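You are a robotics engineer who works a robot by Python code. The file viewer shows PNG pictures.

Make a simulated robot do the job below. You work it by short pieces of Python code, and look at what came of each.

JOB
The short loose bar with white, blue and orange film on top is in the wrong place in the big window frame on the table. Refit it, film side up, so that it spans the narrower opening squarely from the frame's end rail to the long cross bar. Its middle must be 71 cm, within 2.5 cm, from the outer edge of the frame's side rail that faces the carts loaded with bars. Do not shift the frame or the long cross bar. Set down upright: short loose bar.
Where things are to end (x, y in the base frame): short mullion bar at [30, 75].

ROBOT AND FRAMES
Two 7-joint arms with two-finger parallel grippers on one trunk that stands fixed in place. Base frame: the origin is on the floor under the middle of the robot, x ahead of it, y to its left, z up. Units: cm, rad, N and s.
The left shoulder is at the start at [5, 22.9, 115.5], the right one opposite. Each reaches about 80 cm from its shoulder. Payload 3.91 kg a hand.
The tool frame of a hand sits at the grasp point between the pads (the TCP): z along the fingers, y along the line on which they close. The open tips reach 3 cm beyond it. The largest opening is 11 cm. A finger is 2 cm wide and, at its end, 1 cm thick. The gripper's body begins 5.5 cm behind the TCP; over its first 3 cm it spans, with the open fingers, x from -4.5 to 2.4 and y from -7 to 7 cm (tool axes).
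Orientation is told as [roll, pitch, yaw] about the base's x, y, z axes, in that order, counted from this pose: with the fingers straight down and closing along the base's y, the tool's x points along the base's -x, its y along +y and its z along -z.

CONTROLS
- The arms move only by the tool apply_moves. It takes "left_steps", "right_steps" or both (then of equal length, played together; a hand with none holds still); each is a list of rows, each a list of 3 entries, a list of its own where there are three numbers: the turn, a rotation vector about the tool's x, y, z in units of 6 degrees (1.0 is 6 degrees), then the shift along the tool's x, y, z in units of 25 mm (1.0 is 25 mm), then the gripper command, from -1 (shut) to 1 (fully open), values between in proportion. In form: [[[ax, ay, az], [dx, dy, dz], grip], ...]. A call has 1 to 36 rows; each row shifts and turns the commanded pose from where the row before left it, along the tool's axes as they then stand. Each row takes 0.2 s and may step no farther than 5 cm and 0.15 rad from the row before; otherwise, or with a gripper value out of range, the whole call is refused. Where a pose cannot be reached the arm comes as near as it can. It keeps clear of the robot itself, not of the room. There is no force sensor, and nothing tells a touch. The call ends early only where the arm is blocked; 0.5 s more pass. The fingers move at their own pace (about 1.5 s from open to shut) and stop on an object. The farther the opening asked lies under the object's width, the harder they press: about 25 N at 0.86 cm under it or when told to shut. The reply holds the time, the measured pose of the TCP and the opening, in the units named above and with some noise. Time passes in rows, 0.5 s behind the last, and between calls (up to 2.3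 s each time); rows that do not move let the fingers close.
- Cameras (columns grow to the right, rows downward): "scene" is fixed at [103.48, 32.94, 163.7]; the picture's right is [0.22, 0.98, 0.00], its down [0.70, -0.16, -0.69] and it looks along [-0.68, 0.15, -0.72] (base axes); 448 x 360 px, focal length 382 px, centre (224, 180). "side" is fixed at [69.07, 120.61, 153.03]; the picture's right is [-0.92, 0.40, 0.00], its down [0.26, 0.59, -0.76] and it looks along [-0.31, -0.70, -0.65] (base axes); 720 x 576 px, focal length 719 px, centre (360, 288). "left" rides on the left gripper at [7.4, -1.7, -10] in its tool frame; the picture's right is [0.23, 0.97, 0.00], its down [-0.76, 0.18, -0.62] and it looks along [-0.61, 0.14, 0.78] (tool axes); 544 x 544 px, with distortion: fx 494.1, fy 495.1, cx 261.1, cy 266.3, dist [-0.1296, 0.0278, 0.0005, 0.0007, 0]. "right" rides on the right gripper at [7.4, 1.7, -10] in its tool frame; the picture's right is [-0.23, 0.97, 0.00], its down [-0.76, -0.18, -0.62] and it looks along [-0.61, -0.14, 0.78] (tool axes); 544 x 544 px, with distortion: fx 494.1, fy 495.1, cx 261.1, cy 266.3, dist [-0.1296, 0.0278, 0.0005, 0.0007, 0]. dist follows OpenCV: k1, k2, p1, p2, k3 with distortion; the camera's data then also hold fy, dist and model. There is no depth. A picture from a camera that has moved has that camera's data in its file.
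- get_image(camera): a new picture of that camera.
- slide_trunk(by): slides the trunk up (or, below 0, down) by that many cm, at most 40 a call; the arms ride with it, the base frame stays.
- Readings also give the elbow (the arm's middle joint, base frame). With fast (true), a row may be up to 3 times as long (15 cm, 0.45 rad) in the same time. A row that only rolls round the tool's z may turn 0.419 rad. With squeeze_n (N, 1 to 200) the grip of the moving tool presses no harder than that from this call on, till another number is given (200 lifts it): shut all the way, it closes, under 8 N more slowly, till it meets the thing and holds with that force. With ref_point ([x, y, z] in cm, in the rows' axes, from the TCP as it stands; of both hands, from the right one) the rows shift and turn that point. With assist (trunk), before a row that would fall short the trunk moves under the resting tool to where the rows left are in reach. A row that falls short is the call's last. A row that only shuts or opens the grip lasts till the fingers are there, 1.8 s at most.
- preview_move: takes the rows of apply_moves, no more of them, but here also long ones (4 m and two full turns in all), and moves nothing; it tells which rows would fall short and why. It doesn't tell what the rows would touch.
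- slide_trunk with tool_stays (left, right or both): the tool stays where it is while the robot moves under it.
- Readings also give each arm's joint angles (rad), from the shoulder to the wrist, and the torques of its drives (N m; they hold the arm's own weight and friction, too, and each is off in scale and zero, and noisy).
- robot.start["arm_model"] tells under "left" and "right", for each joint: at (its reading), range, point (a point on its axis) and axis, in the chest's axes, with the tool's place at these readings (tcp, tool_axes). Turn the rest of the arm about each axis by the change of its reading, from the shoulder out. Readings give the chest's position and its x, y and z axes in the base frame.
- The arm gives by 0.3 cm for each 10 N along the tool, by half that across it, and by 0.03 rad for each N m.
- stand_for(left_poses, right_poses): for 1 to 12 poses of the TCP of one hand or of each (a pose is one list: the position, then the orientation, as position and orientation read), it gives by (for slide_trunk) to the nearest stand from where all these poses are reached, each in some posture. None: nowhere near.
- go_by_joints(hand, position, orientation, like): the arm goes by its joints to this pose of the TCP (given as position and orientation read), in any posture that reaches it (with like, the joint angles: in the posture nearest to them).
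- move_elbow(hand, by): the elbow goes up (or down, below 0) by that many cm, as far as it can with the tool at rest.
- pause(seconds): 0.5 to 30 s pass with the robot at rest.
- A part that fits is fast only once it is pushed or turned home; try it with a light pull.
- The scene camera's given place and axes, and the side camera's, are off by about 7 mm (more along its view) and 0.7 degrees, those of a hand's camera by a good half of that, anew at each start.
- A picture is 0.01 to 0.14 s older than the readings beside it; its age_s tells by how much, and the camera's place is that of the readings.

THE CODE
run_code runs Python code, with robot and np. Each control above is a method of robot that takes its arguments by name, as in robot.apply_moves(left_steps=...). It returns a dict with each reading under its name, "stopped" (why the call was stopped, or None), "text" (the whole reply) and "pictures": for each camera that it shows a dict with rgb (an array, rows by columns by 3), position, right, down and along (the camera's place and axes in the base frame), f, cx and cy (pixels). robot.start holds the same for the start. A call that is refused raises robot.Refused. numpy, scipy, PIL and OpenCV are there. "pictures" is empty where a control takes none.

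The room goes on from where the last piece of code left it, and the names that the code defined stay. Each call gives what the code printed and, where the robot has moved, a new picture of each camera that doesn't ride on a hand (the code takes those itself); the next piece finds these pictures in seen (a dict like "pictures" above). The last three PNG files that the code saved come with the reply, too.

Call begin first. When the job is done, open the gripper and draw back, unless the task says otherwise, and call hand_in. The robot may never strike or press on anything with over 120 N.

Request:
begin()

```text
The code runs in /workdir/runs/start0.
time_s: 0.0
left_position: [30.66, 45.8, 108.13]
left_orientation: [-0.001, 0.0, 0.0]
left_finger_gap: 11.01
left_joint angles: [0.599, 1.88, -0.394, 2.002, 1.897, -1.663, 0.297]
left_joint torques: [3.94, 9.51, 5.32, -2.09, -0.06, 0.01, -0.08]
left_elbow: [1.63, 52.7, 123.67]
right_position: [40.72, 7.99, 105.53]
right_orientation: [0.001, 0.0, -0.001]
right_finger_gap: 11.01
right_joint angles: [1.52, -0.033, -1.22, 1.457, 1.477, -1.915, 1.466]
right_joint torques: [14.66, 0.57, 6.44, 0.36, 0.08, -0.04, -0.08]
right_elbow: [35.84, -20.16, 114.77]
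trunk travel left (down, up): [-37.5, 12.8]
chest position: [0.02, -0.02, 115.36]
chest axes: [[1.0, 0.0, 0.0], [0.0, 1.0, 0.0], [0.0, 0.0, 1.0]]
at 0 s; pictures: scene, side
```

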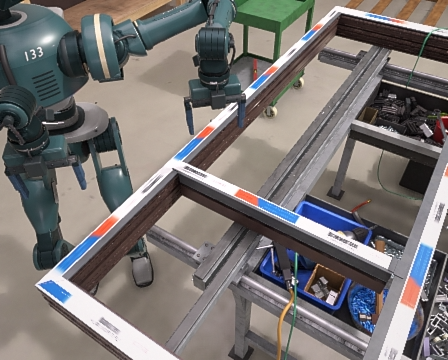

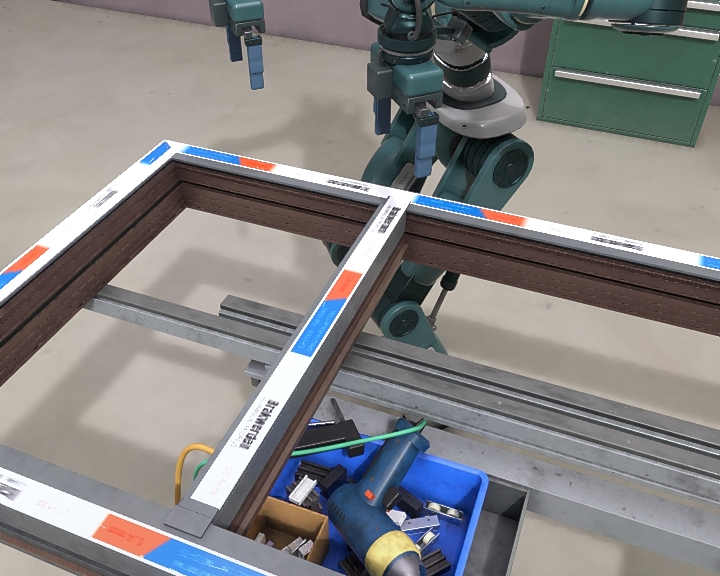

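```python
import numpy as np, cv2
from PIL import Image
print(robot.start.keys())
print(robot.start['arm_model'])
for k,v in robot.start['pictures'].items():
    print(k,{a:b for a,b in v.items() if a!='rgb'})
P={}
for c in ['left','right','scene']:
    r=robot.get_image(camera=c)
    p=r['pictures'][c]; P[c]=p
    print({a:b for a,b in p.items() if a!='rgb'})
    im=Image.fromarray(p['rgb'])
    if c=='scene': im=im.resize((448*3,360*3),Image.LANCZOS)
    im.save(c+'.png')
```

```text
dict_keys(['stopped', 'text', 'time_s', 'left_position', 'left_orientation', 'left_finger_gap', 'left_joint angles', 'left_joint torques', 'left_elbow', 'right_position', 'right_orientation', 'right_finger_gap', 'right_joint angles', 'right_joint torques', 'right_elbow', 'trunk travel left (down, up)', 'chest position', 'chest axes', 'pictures', 'arm_model'])
{'left': {'at': [0.59917, 1.88007, -0.39514, 2.00154, 1.89735, -1.66382, 0.29688], 'range': [[-1.15192, 2.96706], [-0.40143, 2.56563], [-2.56563, 2.56563], [0.03491, 2.51327], [-2.86234, 2.86234], [-2.00713, 2.00713], [-3.00197, 3.00197]], 'point': [[5.0, 16.46, 0.0], [5.0, 22.9, 0.0], [3.4, 31.76, 2.34], [1.62, 52.66, 8.23], [11.25, 51.7, 9.76], [30.68, 45.75, 11.65], [30.68, 45.75, 6.15]], 'axis': [[0.0, -1.0, 0.0], [0.8258, 0.0, 0.564], [0.1717, -0.9525, -0.2514], [0.178, 0.2809, -0.9431], [-0.9521, 0.2913, -0.0929], [-0.2926, -0.9562, 0.0], [0.0, 0.0, 1.0]], 'slides': [False, False, False, False, False, False, False], 'tcp': [30.68, 45.75, -7.35], 'tool_axes': [[-1.0, 0.0, 0.0], [0.0, 1.0, 0.0], [0.0, 0.0, -1.0]]}, 'right': {'at': [1.52001, -0.03403, -1.21946, 1.45787, 1.47602, -1.91498, 1.46555], 'range': [[-1.15192, 2.96706], [-0.40143, 2.56563], [-2.56563, 2.56563], [0.03491, 2.51327], [-2.86234, 2.86234], [-2.00713, 2.00713],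 [-3.00197, 3.00197]], 'point': [[5.0, -16.46, 0.0], [5.0, -22.9, 0.0], [14.28, -22.58, -0.47], [35.91, -19.97, -0.88], [38.84, -11.13, 2.18], [40.85, 7.97, 9.06], [40.84, 7.97, 3.56]], 'axis': [[0.0, -1.0, 0.0], [-0.0507, 0.0, -0.9987], [0.9981, 0.034, -0.0507], [0.0593, -0.344, 0.9371], [0.0982, 0.9362, 0.3374], [0.9946, -0.1042, -0.0002], [-0.0002, 0.0, -1.0]], 'slides': [False, False, False, False, False, False, False], 'tcp': [40.84, 7.97, -9.94], 'tool_axes': [[-1.0, -0.0008, 0.0002], [-0.0008, 1.0, 0.0], [-0.0002, 0.0, -1.0]]}}
scene {'position': array([103.48,  32.94, 163.7 ]), 'right': array([0.2185, 0.9758, 0.    ]), 'down': array([ 0.7027, -0.1574, -0.6938]), 'along': array([-0.6771,  0.1516, -0.7201]), 'f': 381.7, 'cx': 224.0, 'cy': 180.0, 'age_s': 0.017}
right {'position': array([ 33.35,   9.75, 115.51]), 'right': array([2.265e-01, 9.740e-01, 9.000e-04]), 'down': array([ 0.7616, -0.1777,  0.6233]), 'along': array([ 0.6073, -0.1405, -0.782 ]), 'f': 494.1, 'cx': 261.1, 'cy': 266.3, 'fy': 495.1, 'dist': array([-0.1296,  0.0278,  0.0005,  0.0007,  0.    ]), 'model': 'radial', 'age_s': 0.044}
left {'position': array([ 23.29,  43.93, 118.26]), 'right': array([-2.269e-01,  9.739e-01, -7.000e-04]), 'down': array([0.7616, 0.1779, 0.6232]), 'along': array([ 0.607 ,  0.1409, -0.7821]), 'f': 494.1, 'cx': 261.1, 'cy': 266.3, 'fy': 495.1, 'dist': array([-0.1296,  0.0278,  0.0005,  0.0007,  0.    ]), 'model': 'radial', 'age_s': 0.018}
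side {'position': array([ 69.07, 120.61, 153.03]), 'right': array([-0.9151,  0.4033,  0.    ]), 'down': array([ 0.2614,  0.5931, -0.7615]), 'along': array([-0.3071, -0.6968, -0.6482]), 'f': 718.6, 'cx': 360.0, 'cy': 288.0, 'age_s': 0.034}
{'position': array([ 23.29,  43.93, 118.26]), 'right': array([-2.269e-01,  9.739e-01, -7.000e-04]), 'down': array([0.7616, 0.1779, 0.6232]), 'along': array([ 0.607 ,  0.1409, -0.7821]), 'f': 494.1, 'cx': 261.1, 'cy': 266.3, 'fy': 495.1, 'dist': array([-0.1296,  0.0278,  0.0005,  0.0007,  0.    ]), 'model': 'radial', 'age_s': 0.018}
{'position': array([ 33.35,   9.75, 115.51]), 'right': array([2.265e-01, 9.740e-01, 9.000e-04]), 'down': array([ 0.7616, -0.1777,  0.6233]), 'along': array([ 0.6073, -0.1405, -0.782 ]), 'f': 494.1, 'cx': 261.1, 'cy': 266.3, 'fy': 495.1, 'dist': array([-0.1296,  0.0278,  0.0005,  0.0007,  0.    ]), 'model': 'radial', 'age_s': 0.044}
{'position': array([103.48,  32.94, 163.7 ]), 'right': array([0.2185, 0.9758, 0.    ]), 'down': array([ 0.7027, -0.1574, -0.6938]), 'along': array([-0.6771,  0.1516, -0.7201]), 'f': 381.7, 'cx': 224.0, 'cy': 180.0, 'age_s': 0.017}
at 0 s; pictures: left.png, right.png, scene.png
```

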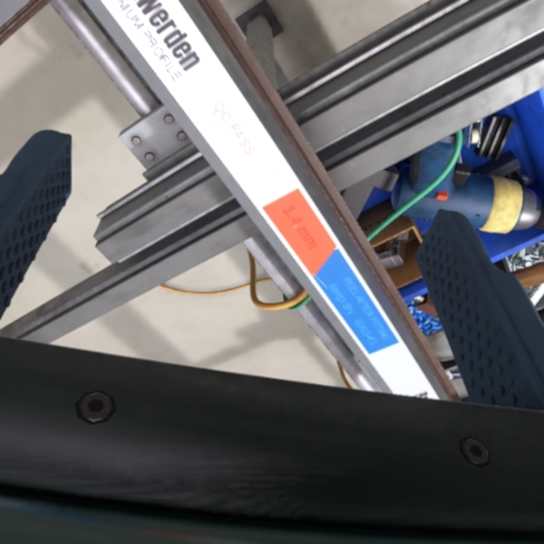

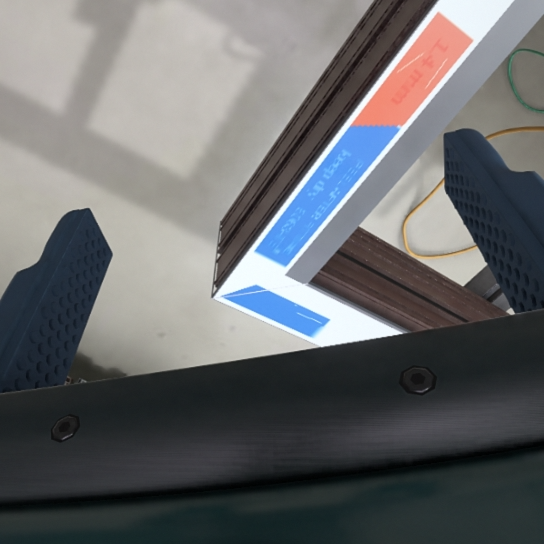

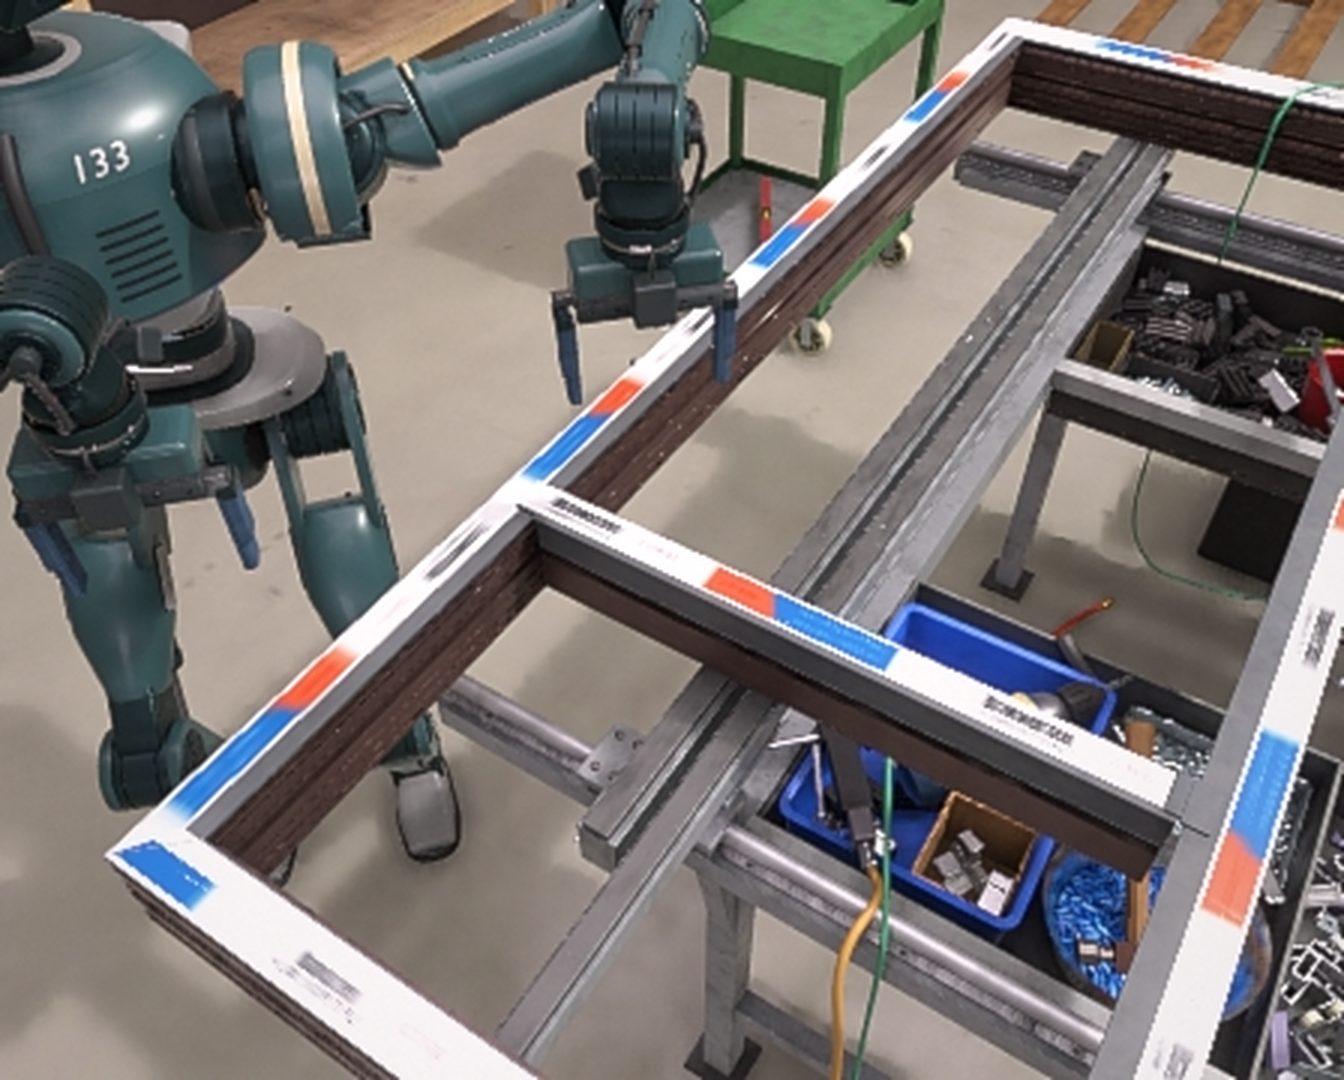

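```python
P['side']=robot.get_image(camera='side')['pictures']['side']
P0=dict(P)
Image.fromarray(P['side']['rgb']).resize((1440,1152),Image.LANCZOS).save('side.png')
def ray(p,u,v):
    if 'dist' in p:
        K=np.array([[p['f'],0,p['cx']],[0,p['fy'],p['cy']],[0,0,1]])
        n=cv2.undistortPointsIter(np.array([[[u,v]]],float),K,np.array(p['dist']),None,None,(3,50,1e-9))[0,0]
    else: n=((u-p['cx'])/p['f'],(v-p['cy'])/p['f'])
    d=np.array(p['right'])*n[0]+np.array(p['down'])*n[1]+np.array(p['along'])
    return np.array(p['position']),d/np.linalg.norm(d)
def onz(p,u,v,z):
    o,d=ray(p,u,v); return o+d*(z-o[2])/d[2]
def tri(obs):
    A=np.zeros((3,3));b=np.zeros(3);rs=[]
    for p,u,v in obs:
        o,d=ray(p,u,v);M=np.eye(3)-np.outer(d,d);A+=M;b+=M@o;rs.append((o,M))
    X=np.linalg.solve(A,b)
    return X.round(2),[round(float(np.linalg.norm(M@(X-o))),2) for o,M in rs]
def proj(p,X):
    X=np.atleast_2d(np.array(X,float))-np.array(p['position'])
    c=np.stack([X@np.array(p['right']),X@np.array(p['down']),X@np.array(p['along'])],1)
    x=c[:,0]/c[:,2];y=c[:,1]/c[:,2]
    if 'dist' in p:
        k1,k2,p1,p2,k3=p['dist'];r2=x*x+y*y;s=1+k1*r2+k2*r2*r2
        x,y=x*s+2*p1*x*y+p2*(r2+2*x*x),y*s+p1*(r2+2*y*y)+2*p2*x*y
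    return np.stack([p['f']*x+p['cx'],p.get('fy',p['f'])*y+p['cy']],1)
print('corner',tri([(P['scene'],35.5,285),(P['side'],165,140),(P['right'],213,297)]))
print('orange corner',tri([(P['scene'],235,195),(P['side'],362,275),(P['left'],263,207)]))
print('orange corner',tri([(P['scene'],239.5,189),(P['side'],344,270),(P['left'],299,189)]))
```

```text
corner (array([54.96,  1.86, 89.88]), [0.82, 0.4, 0.57])
orange corner (array([39.18, 49.43, 89.85]), [0.93, 1.64, 1.78])
orange corner (array([39.24, 50.35, 90.8 ]), [1.12, 1.21, 1.2])
at 0 s; pictures: side.png
```

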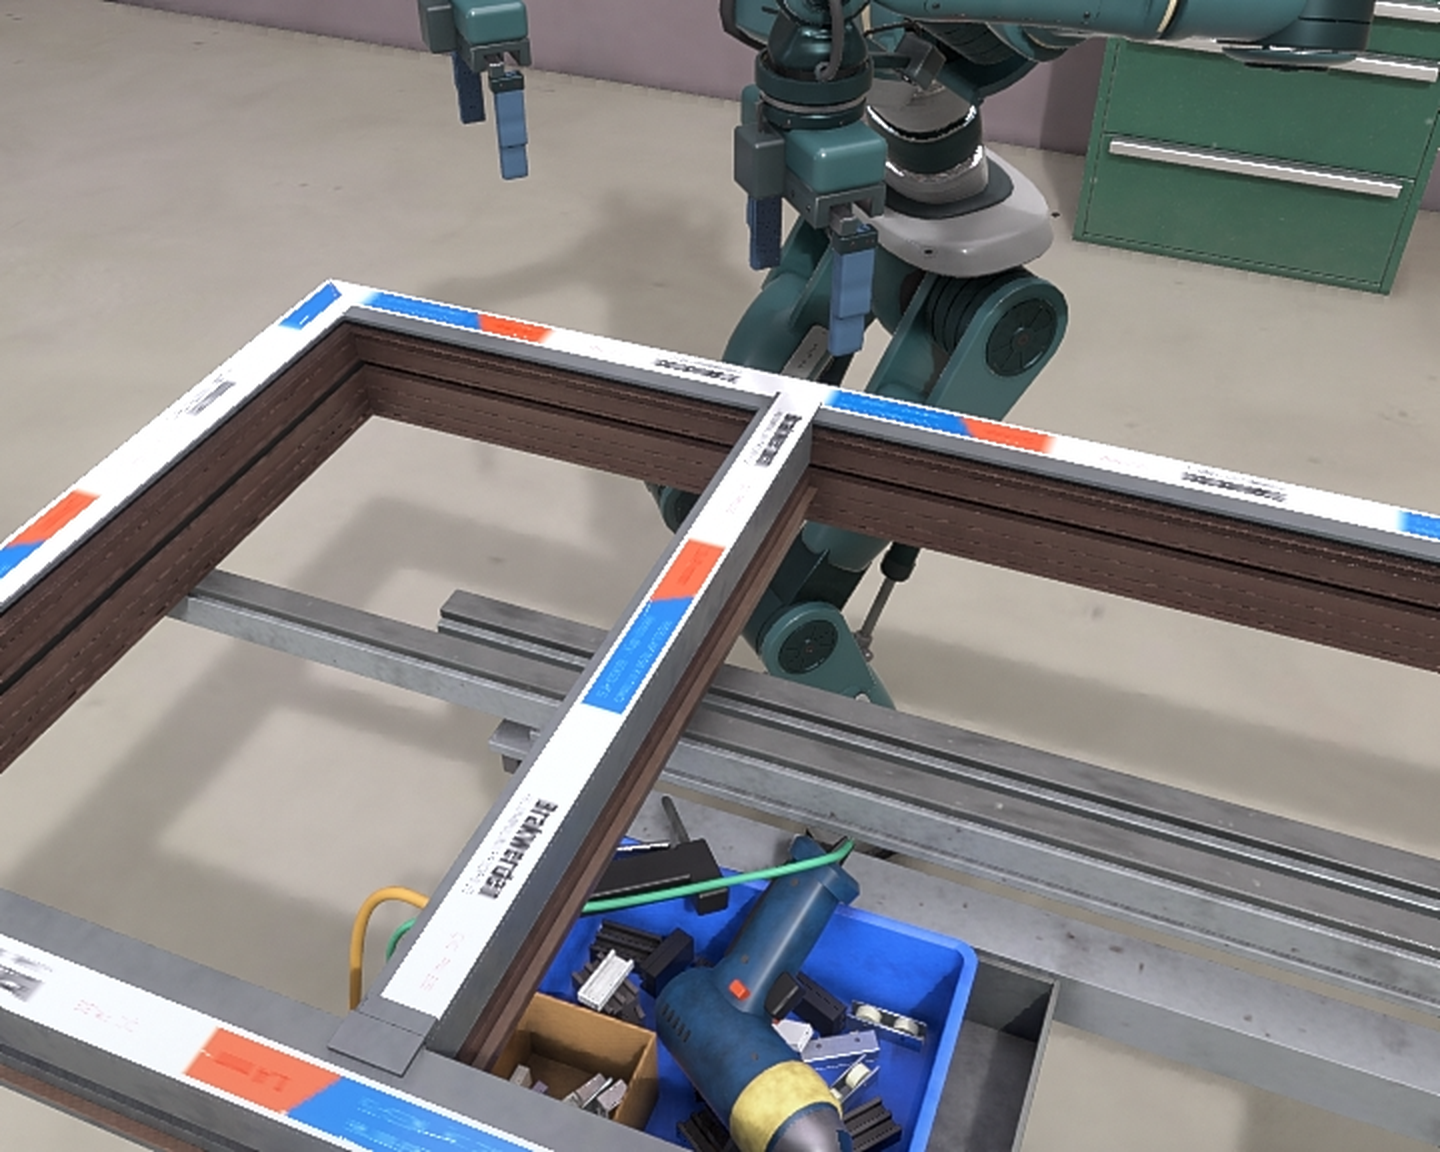

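```python
def topview(p,z,x0=-20,x1=110,y0=-10,y1=140,s=8,grid=10):
    # image: up = +x, left = +y
    xs=np.arange(x1,x0,-1/s);ys=np.arange(y1,y0,-1/s)
    X,Y=np.meshgrid(xs,ys,indexing='ij')
    pts=np.stack([X.ravel(),Y.ravel(),np.full(X.size,z)],1)
    uv=proj(p,pts).astype(np.float32)
    c=(pts-np.array(p['position']))
    dep=c@np.array(p['along']); rr=np.hypot(c@np.array(p['right']),c@np.array(p['down']))/np.maximum(dep,1e-6)
    uv[(dep<=0)|(rr>1.2)]=-10
    im=cv2.remap(p['rgb'],uv[:,0].reshape(X.shape),uv[:,1].reshape(X.shape),cv2.INTER_CUBIC).copy()
    if grid:
        for x in range(int(np.ceil(x0/grid))*grid,int(x1)+1,grid):
            r=int(round((x1-x)*s));cv2.line(im,(0,r),(im.shape[1],r),(0,255,0),1);cv2.putText(im,str(x),(2,r-2),0,0.45,(255,255,0),1)
        for y in range(int(np.ceil(y0/grid))*grid,int(y1)+1,grid):
            r=int(round((y1-y)*s));cv2.line(im,(r,0),(r,im.shape[0]),(0,255,0),1);cv2.putText(im,str(y),(r+2,12),0,0.45,(255,255,0),1)
    return im
Image.fromarray(topview(P['scene'],90,x0=-30)).save('a.png')
Image.fromarray(topview(P['side'],90,x0=-30)).save('b.png')
```

```text
at 0 s; pictures: a.png, b.png
```

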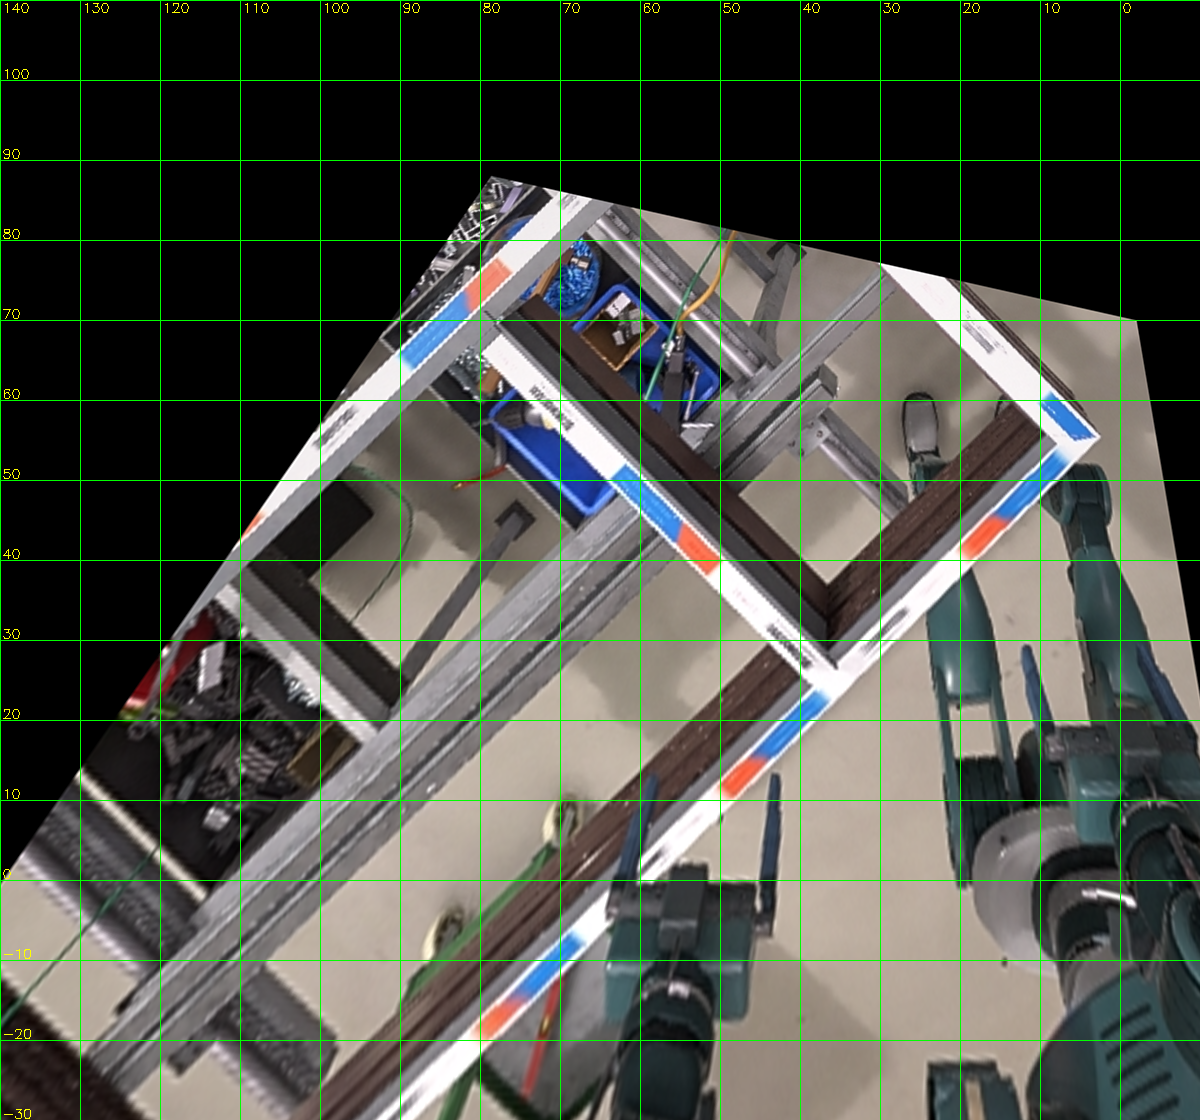

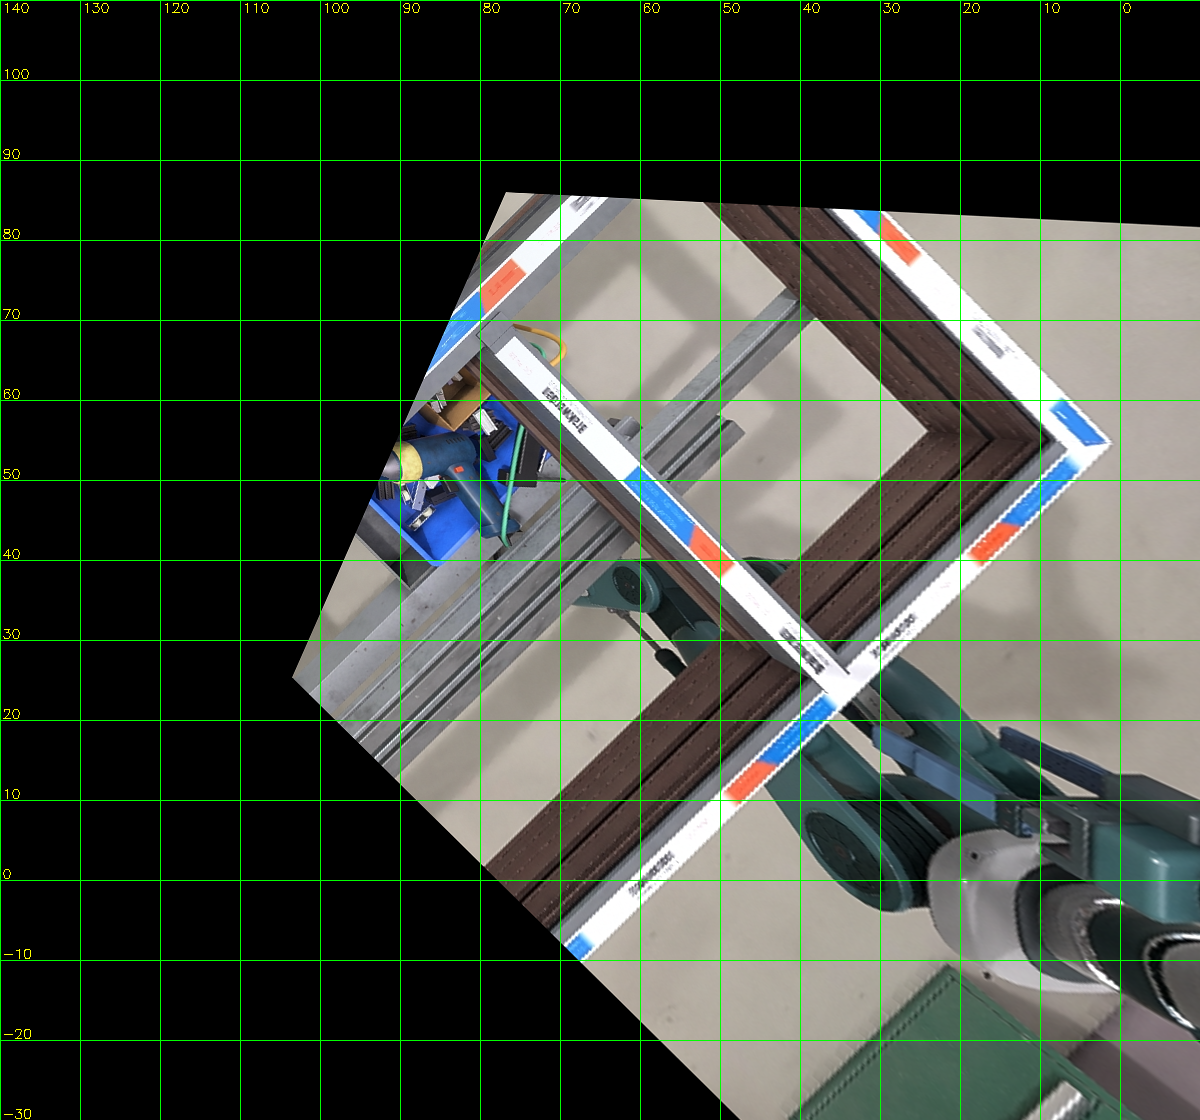

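```python
from scipy.spatial.transform import Rotation as Ro
R0=np.diag([-1.,1,-1])
def Rof(o): return Ro.from_euler('xyz',o).as_matrix()@R0
S={'r':robot.start}
def state():
    return robot.get_image(camera='scene')
r=state(); print(r.keys())
G={'left':1.0,'right':1.0}
def rows_to(p0,Ra,p1,Rb,grip,step=2.0,rstep=0.1,ease=False):
    p0=np.array(p0,float);p1=np.array(p1,float)
    rv=Ro.from_matrix(Ra.T@Rb).as_rotvec()
    n=int(max(1,np.ceil(np.linalg.norm(p1-p0)/step),np.ceil(np.linalg.norm(rv)/rstep)))
    ts=np.linspace(0,1,n+1)
    if ease:
        n=int(np.ceil(n*1.5))+1; ts=np.linspace(0,1,n+1); ts=ts*ts*(3-2*ts)
    rows=[]
    for i in range(n):
        Rc=Ra@Ro.from_rotvec(rv*ts[i]).as_matrix(); dt=ts[i+1]-ts[i]
        rows.append([list(rv*dt/np.radians(6)),list(Rc.T@((p1-p0)*dt)/2.5),grip])
    return rows
def show(r,h='left'):
    print(r['stopped'],'t',r['time_s'],r[h+'_position'],r[h+'_orientation'],'gap',r[h+'_finger_gap'],'\n q',r[h+'_joint angles'],'tq',r[h+'_joint torques'],'el',r[h+'_elbow'],'chest',r['chest position'])
def move(h,p,o,grip=None,step=2.5,rstep=0.1,preview=False,**kw):
    r=S['r']
    if grip is None: grip=G[h]
    rows=rows_to(r[h+'_position'],Rof(r[h+'_orientation']),p,Rof(o),grip,step,rstep)
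    if preview:
        return robot.preview_move(**{h+'_steps':rows})['text']
    G[h]=grip
    for i in range(0,len(rows),36):
        r=robot.apply_moves(**{h+'_steps':rows[i:i+36]},**kw);S['r']=r
        if r['stopped']: break
    show(r,h);return r
print(onz(P['scene'],335,6,90))
y=np.radians(44)
print(robot.stand_for(left_poses=[[47.3,57.5,88,0,0,y],[29.4,76,88,0,0,y],[29.4,76,102,0,0,y],[47.3,57.5,102,0,0,y]])['text'])
print(move('left',[22,52,108],[0,0,np.radians(-46)],preview=True))
print(move('left',[55,80,108],[0,0,np.radians(-46)],preview=True))
print(move('left',[55,70,108],[0,0,np.radians(44)],preview=True))
```

```text
dict_keys(['stopped', 'text', 'taken', 'pictures'])
[-66.95812407 125.49097294  90.        ]
by: None
every row is in reach
left hand would fall short: row 11, 12, 13, 14, 15, 16, 17 (row 11: joint 1 at its end (1 is at the shoulder); short by 1.1 cm and 0.017 rad; no clear posture reaches the last pose from here; with assist the robot looks for a place from which the rows are in reach)
left hand would fall short: row 11, 12, 13, 14 (row 11: joint 1 at its end (1 is at the shoulder); short by 1.3 cm and 0.035 rad; no clear posture reaches the last pose from here; with assist the robot looks for a place from which the rows are in reach)
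at 0 s; pictures: scene, side
```

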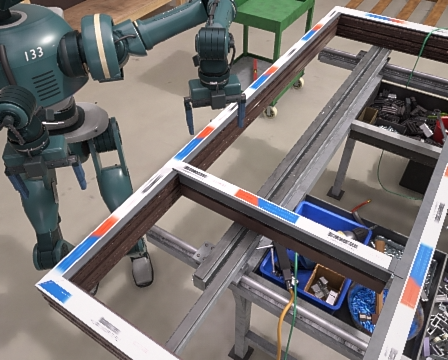

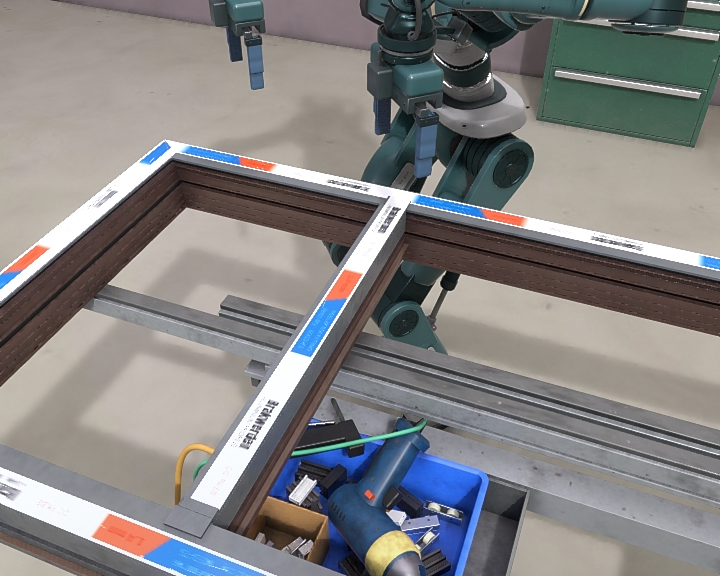

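```python
for yaw in [44,44-180]:
  y=np.radians(yaw)
  for p in [[47.3,57.5,88],[47.3,57.5,100],[29.4,76,88],[29.4,76,92],[29.4,76,100],[26,73,88],[26,73,100]]:
    print(yaw,p,robot.stand_for(left_poses=[p+[0,0,y]])['text'])
```

```text
44 [47.3, 57.5, 88] by: -10.0
44 [47.3, 57.5, 100] by: 0.0
44 [29.4, 76, 88] by: None
44 [29.4, 76, 92] by: None
44 [29.4, 76, 100] by: None
44 [26, 73, 88] by: -10.0
44 [26, 73, 100] by: 0.0
-136 [47.3, 57.5, 88] by: -10.0
-136 [47.3, 57.5, 100] by: 0.0
-136 [29.4, 76, 88] by: None
-136 [29.4, 76, 92] by: None
-136 [29.4, 76, 100] by: None
-136 [26, 73, 88] by: -10.0
-136 [26, 73, 100] by: 0.0
at 0 s; pictures: scene, side
```

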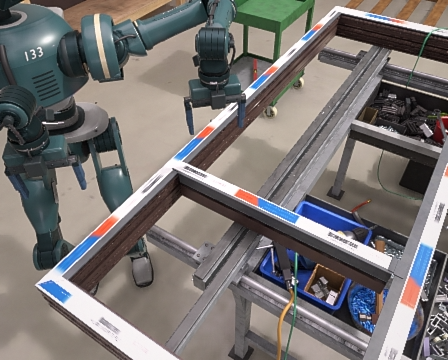

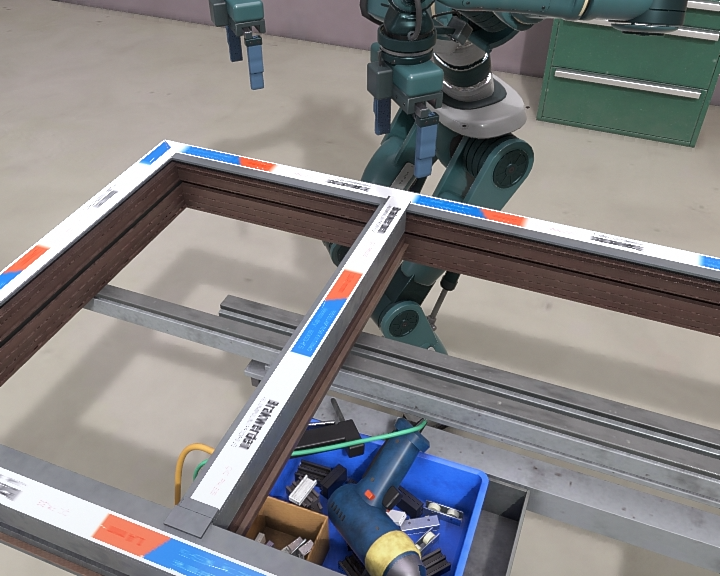

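```python
shots=[]
def snap(c,name=None,scale=2):
    p=robot.get_image(camera=c)['pictures'][c]; shots.append(p)
    print('shot',len(shots)-1,c,p['position'])
    if name:
        im=Image.fromarray(p['rgb']);im.resize((im.width*scale,im.height*scale),Image.LANCZOS).save(name)
    return p
move('left',[24,48,106],[0,0,np.radians(-46)])
robot.pause(seconds=0.5)
snap('left','a.png')
```

```text
None t 2.3 [24.03, 48.13, 105.93] [0.002, -0.001, -0.807] gap 11.01 
 q [0.911, 2.124, -0.833, 2.138, 1.929, -1.518, -0.675] tq [0.91, 7.73, 5.36, -2.75, -0.14, 0.02, -0.05] el [-6.31, 50.14, 125.71] chest [0.03, -0.01, 115.36]
shot 0 left [ 17.67  52.05 116.06]
at 3 s; pictures: scene, side, a.png
```

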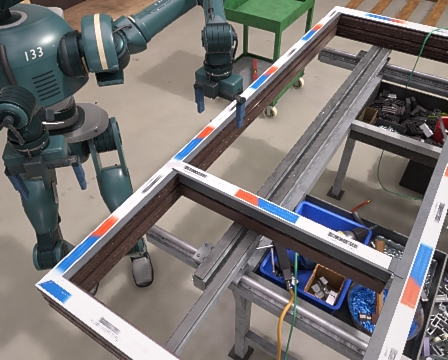

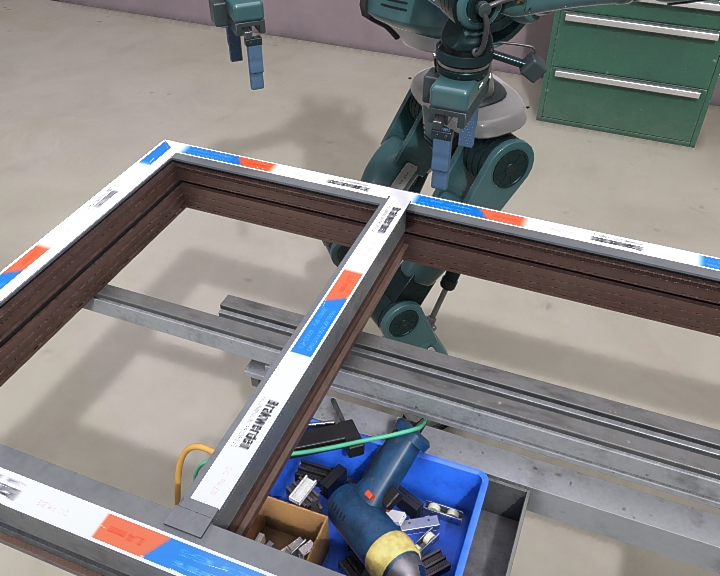

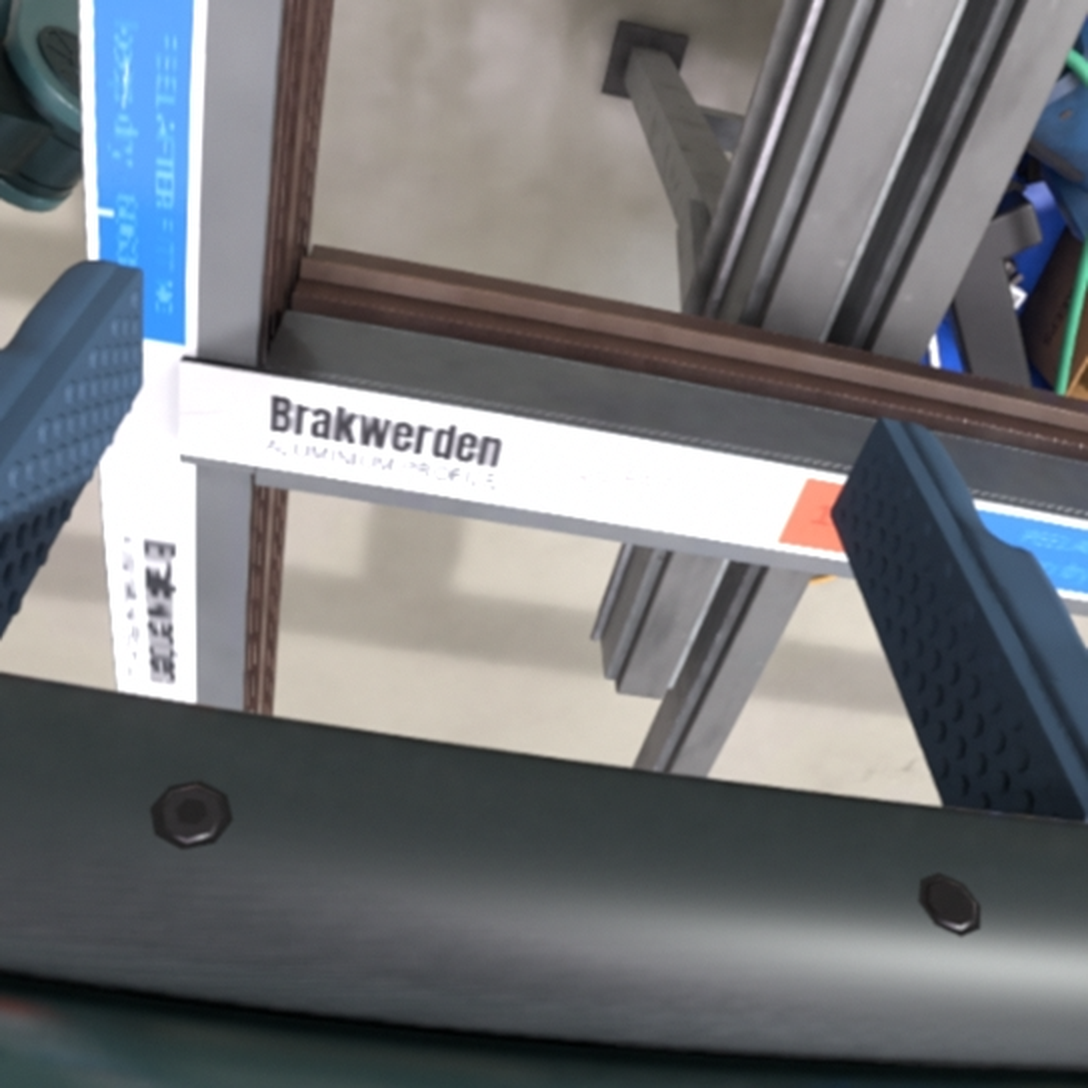

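```python
def look(h,p,o,name=None):
    r=move(h,p,o)
    S['r']=robot.pause(seconds=0.5)
    return snap(h,name)
look('left',[25,42,101],[0,0,np.radians(-46)],'a.png')
look('left',[40,62,106],[0,0,np.radians(-46)],'b.png')
# lean the hand toward +v
def ori(yaw,pitch=0,roll=0): return [np.radians(roll),np.radians(pitch),np.radians(yaw)]
for p,o in [([55,72,106],ori(-46,0,30)),([55,72,106],ori(44,-35,0)),([55,65,106],ori(44,-35,0))]:
    print(Rof(o)[:,2], move('left',p,o,preview=True))
```

```text
None t 4.0 [25.01, 41.65, 101.09] [0.002, -0.001, -0.803] gap 11.01 
 q [0.836, 2.023, -0.843, 2.332, 1.817, -1.4, -0.401] tq [2.15, 7.76, 4.48, -2.28, 0.07, 0.05, -0.18] el [-3.12, 51.25, 124.57] chest [0.03, -0.01, 115.36]
shot 1 left [ 18.56  45.96 111.15]
None t 7.2 [40.15, 62.09, 105.8] [-0.005, -0.002, -0.797] gap 11.01 
 q [1.065, 1.281, -0.518, 1.143, 1.183, -2.012, -1.096] tq [7.68, 7.91, 4.46, 1.7, -0.03, 0.11, -0.07] el [14.67, 52.36, 112.63] chest [0.04, -0.07, 116.06]
shot 2 left [ 33.68  66.2  115.92]
[ 0.3596699   0.34732919 -0.8660254 ] every row is in reach
[ 0.41259636  0.39843967 -0.81915204] every row is in reach
[ 0.41259636  0.39843967 -0.81915204] every row is in reach
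at 8 s; pictures: scene, side, a.png, b.png
```

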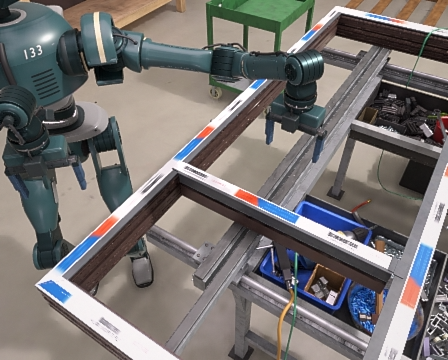

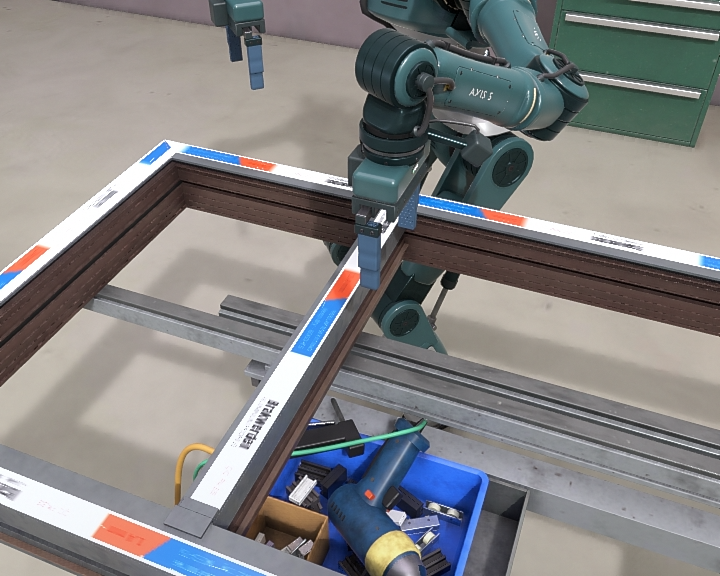

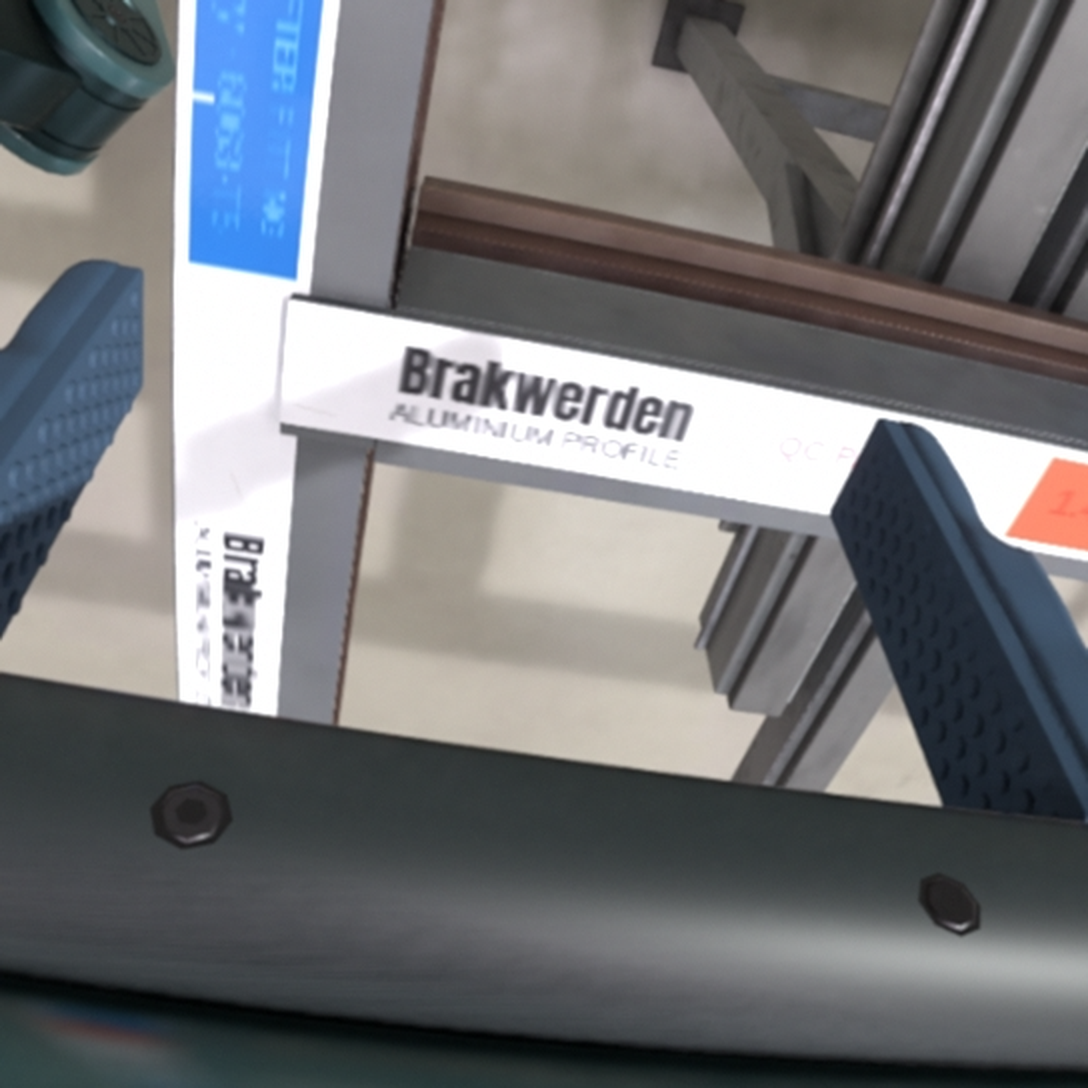

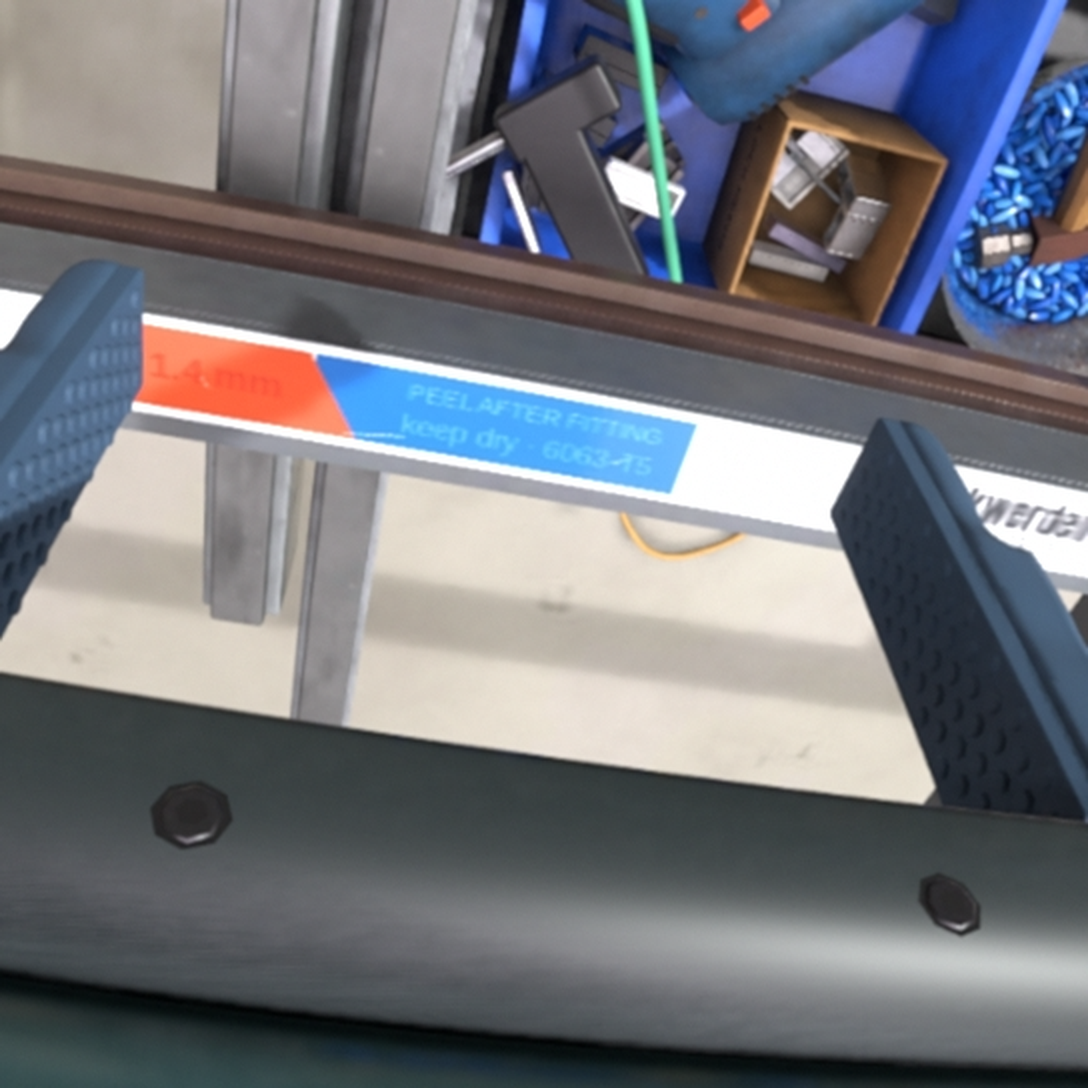

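```python
look('left',[55,75,104],ori(-46,0,30),'a.png')
look('left',[58,68,106],ori(44,-20,0),'b.png')
look('left',[44,54.5,106],ori(44,0,0),'c.png')
```

```text
None t 9.4 [52.09, 72.94, 104.34] [0.425, 0.004, -0.805] gap 11.01 
 q [1.613, 0.873, -0.686, 0.173, 0.661, -1.309, -1.574] tq [11.63, 0.11, -0.18, 4.47, -0.12, 0.52, -0.08] el [25.97, 45.61, 118.32] chest [0.04, -0.07, 116.05]
shot 3 left [ 42.8   74.2  112.88]
None t 11.4 [53.33, 71.31, 104.82] [0.391, -0.135, -0.438] gap 11.01 
 q [1.674, 0.81, -0.773, 0.089, 0.681, -1.299, -1.164] tq [12.26, -0.55, 0.0, 4.56, -0.08, 0.37, -0.24] el [26.85, 44.46, 119.59] chest [0.04, -0.06, 115.88]
shot 4 left [ 43.29  69.95 112.46]
None t 15.2 [43.97, 54.49, 106.07] [-0.005, -0.003, 0.769] gap 11.01 
 q [1.274, 1.239, -0.817, 1.295, 1.337, -1.988, 0.737] tq [8.92, 3.43, 5.25, 0.58, -0.06, 0.03, -0.19] el [16.4, 51.7, 113.12] chest [-0.02, 0.02, 115.14]
shot 5 left [ 39.69  48.19 116.08]
at 16 s; pictures: scene, side, a.png, b.png, c.png
```

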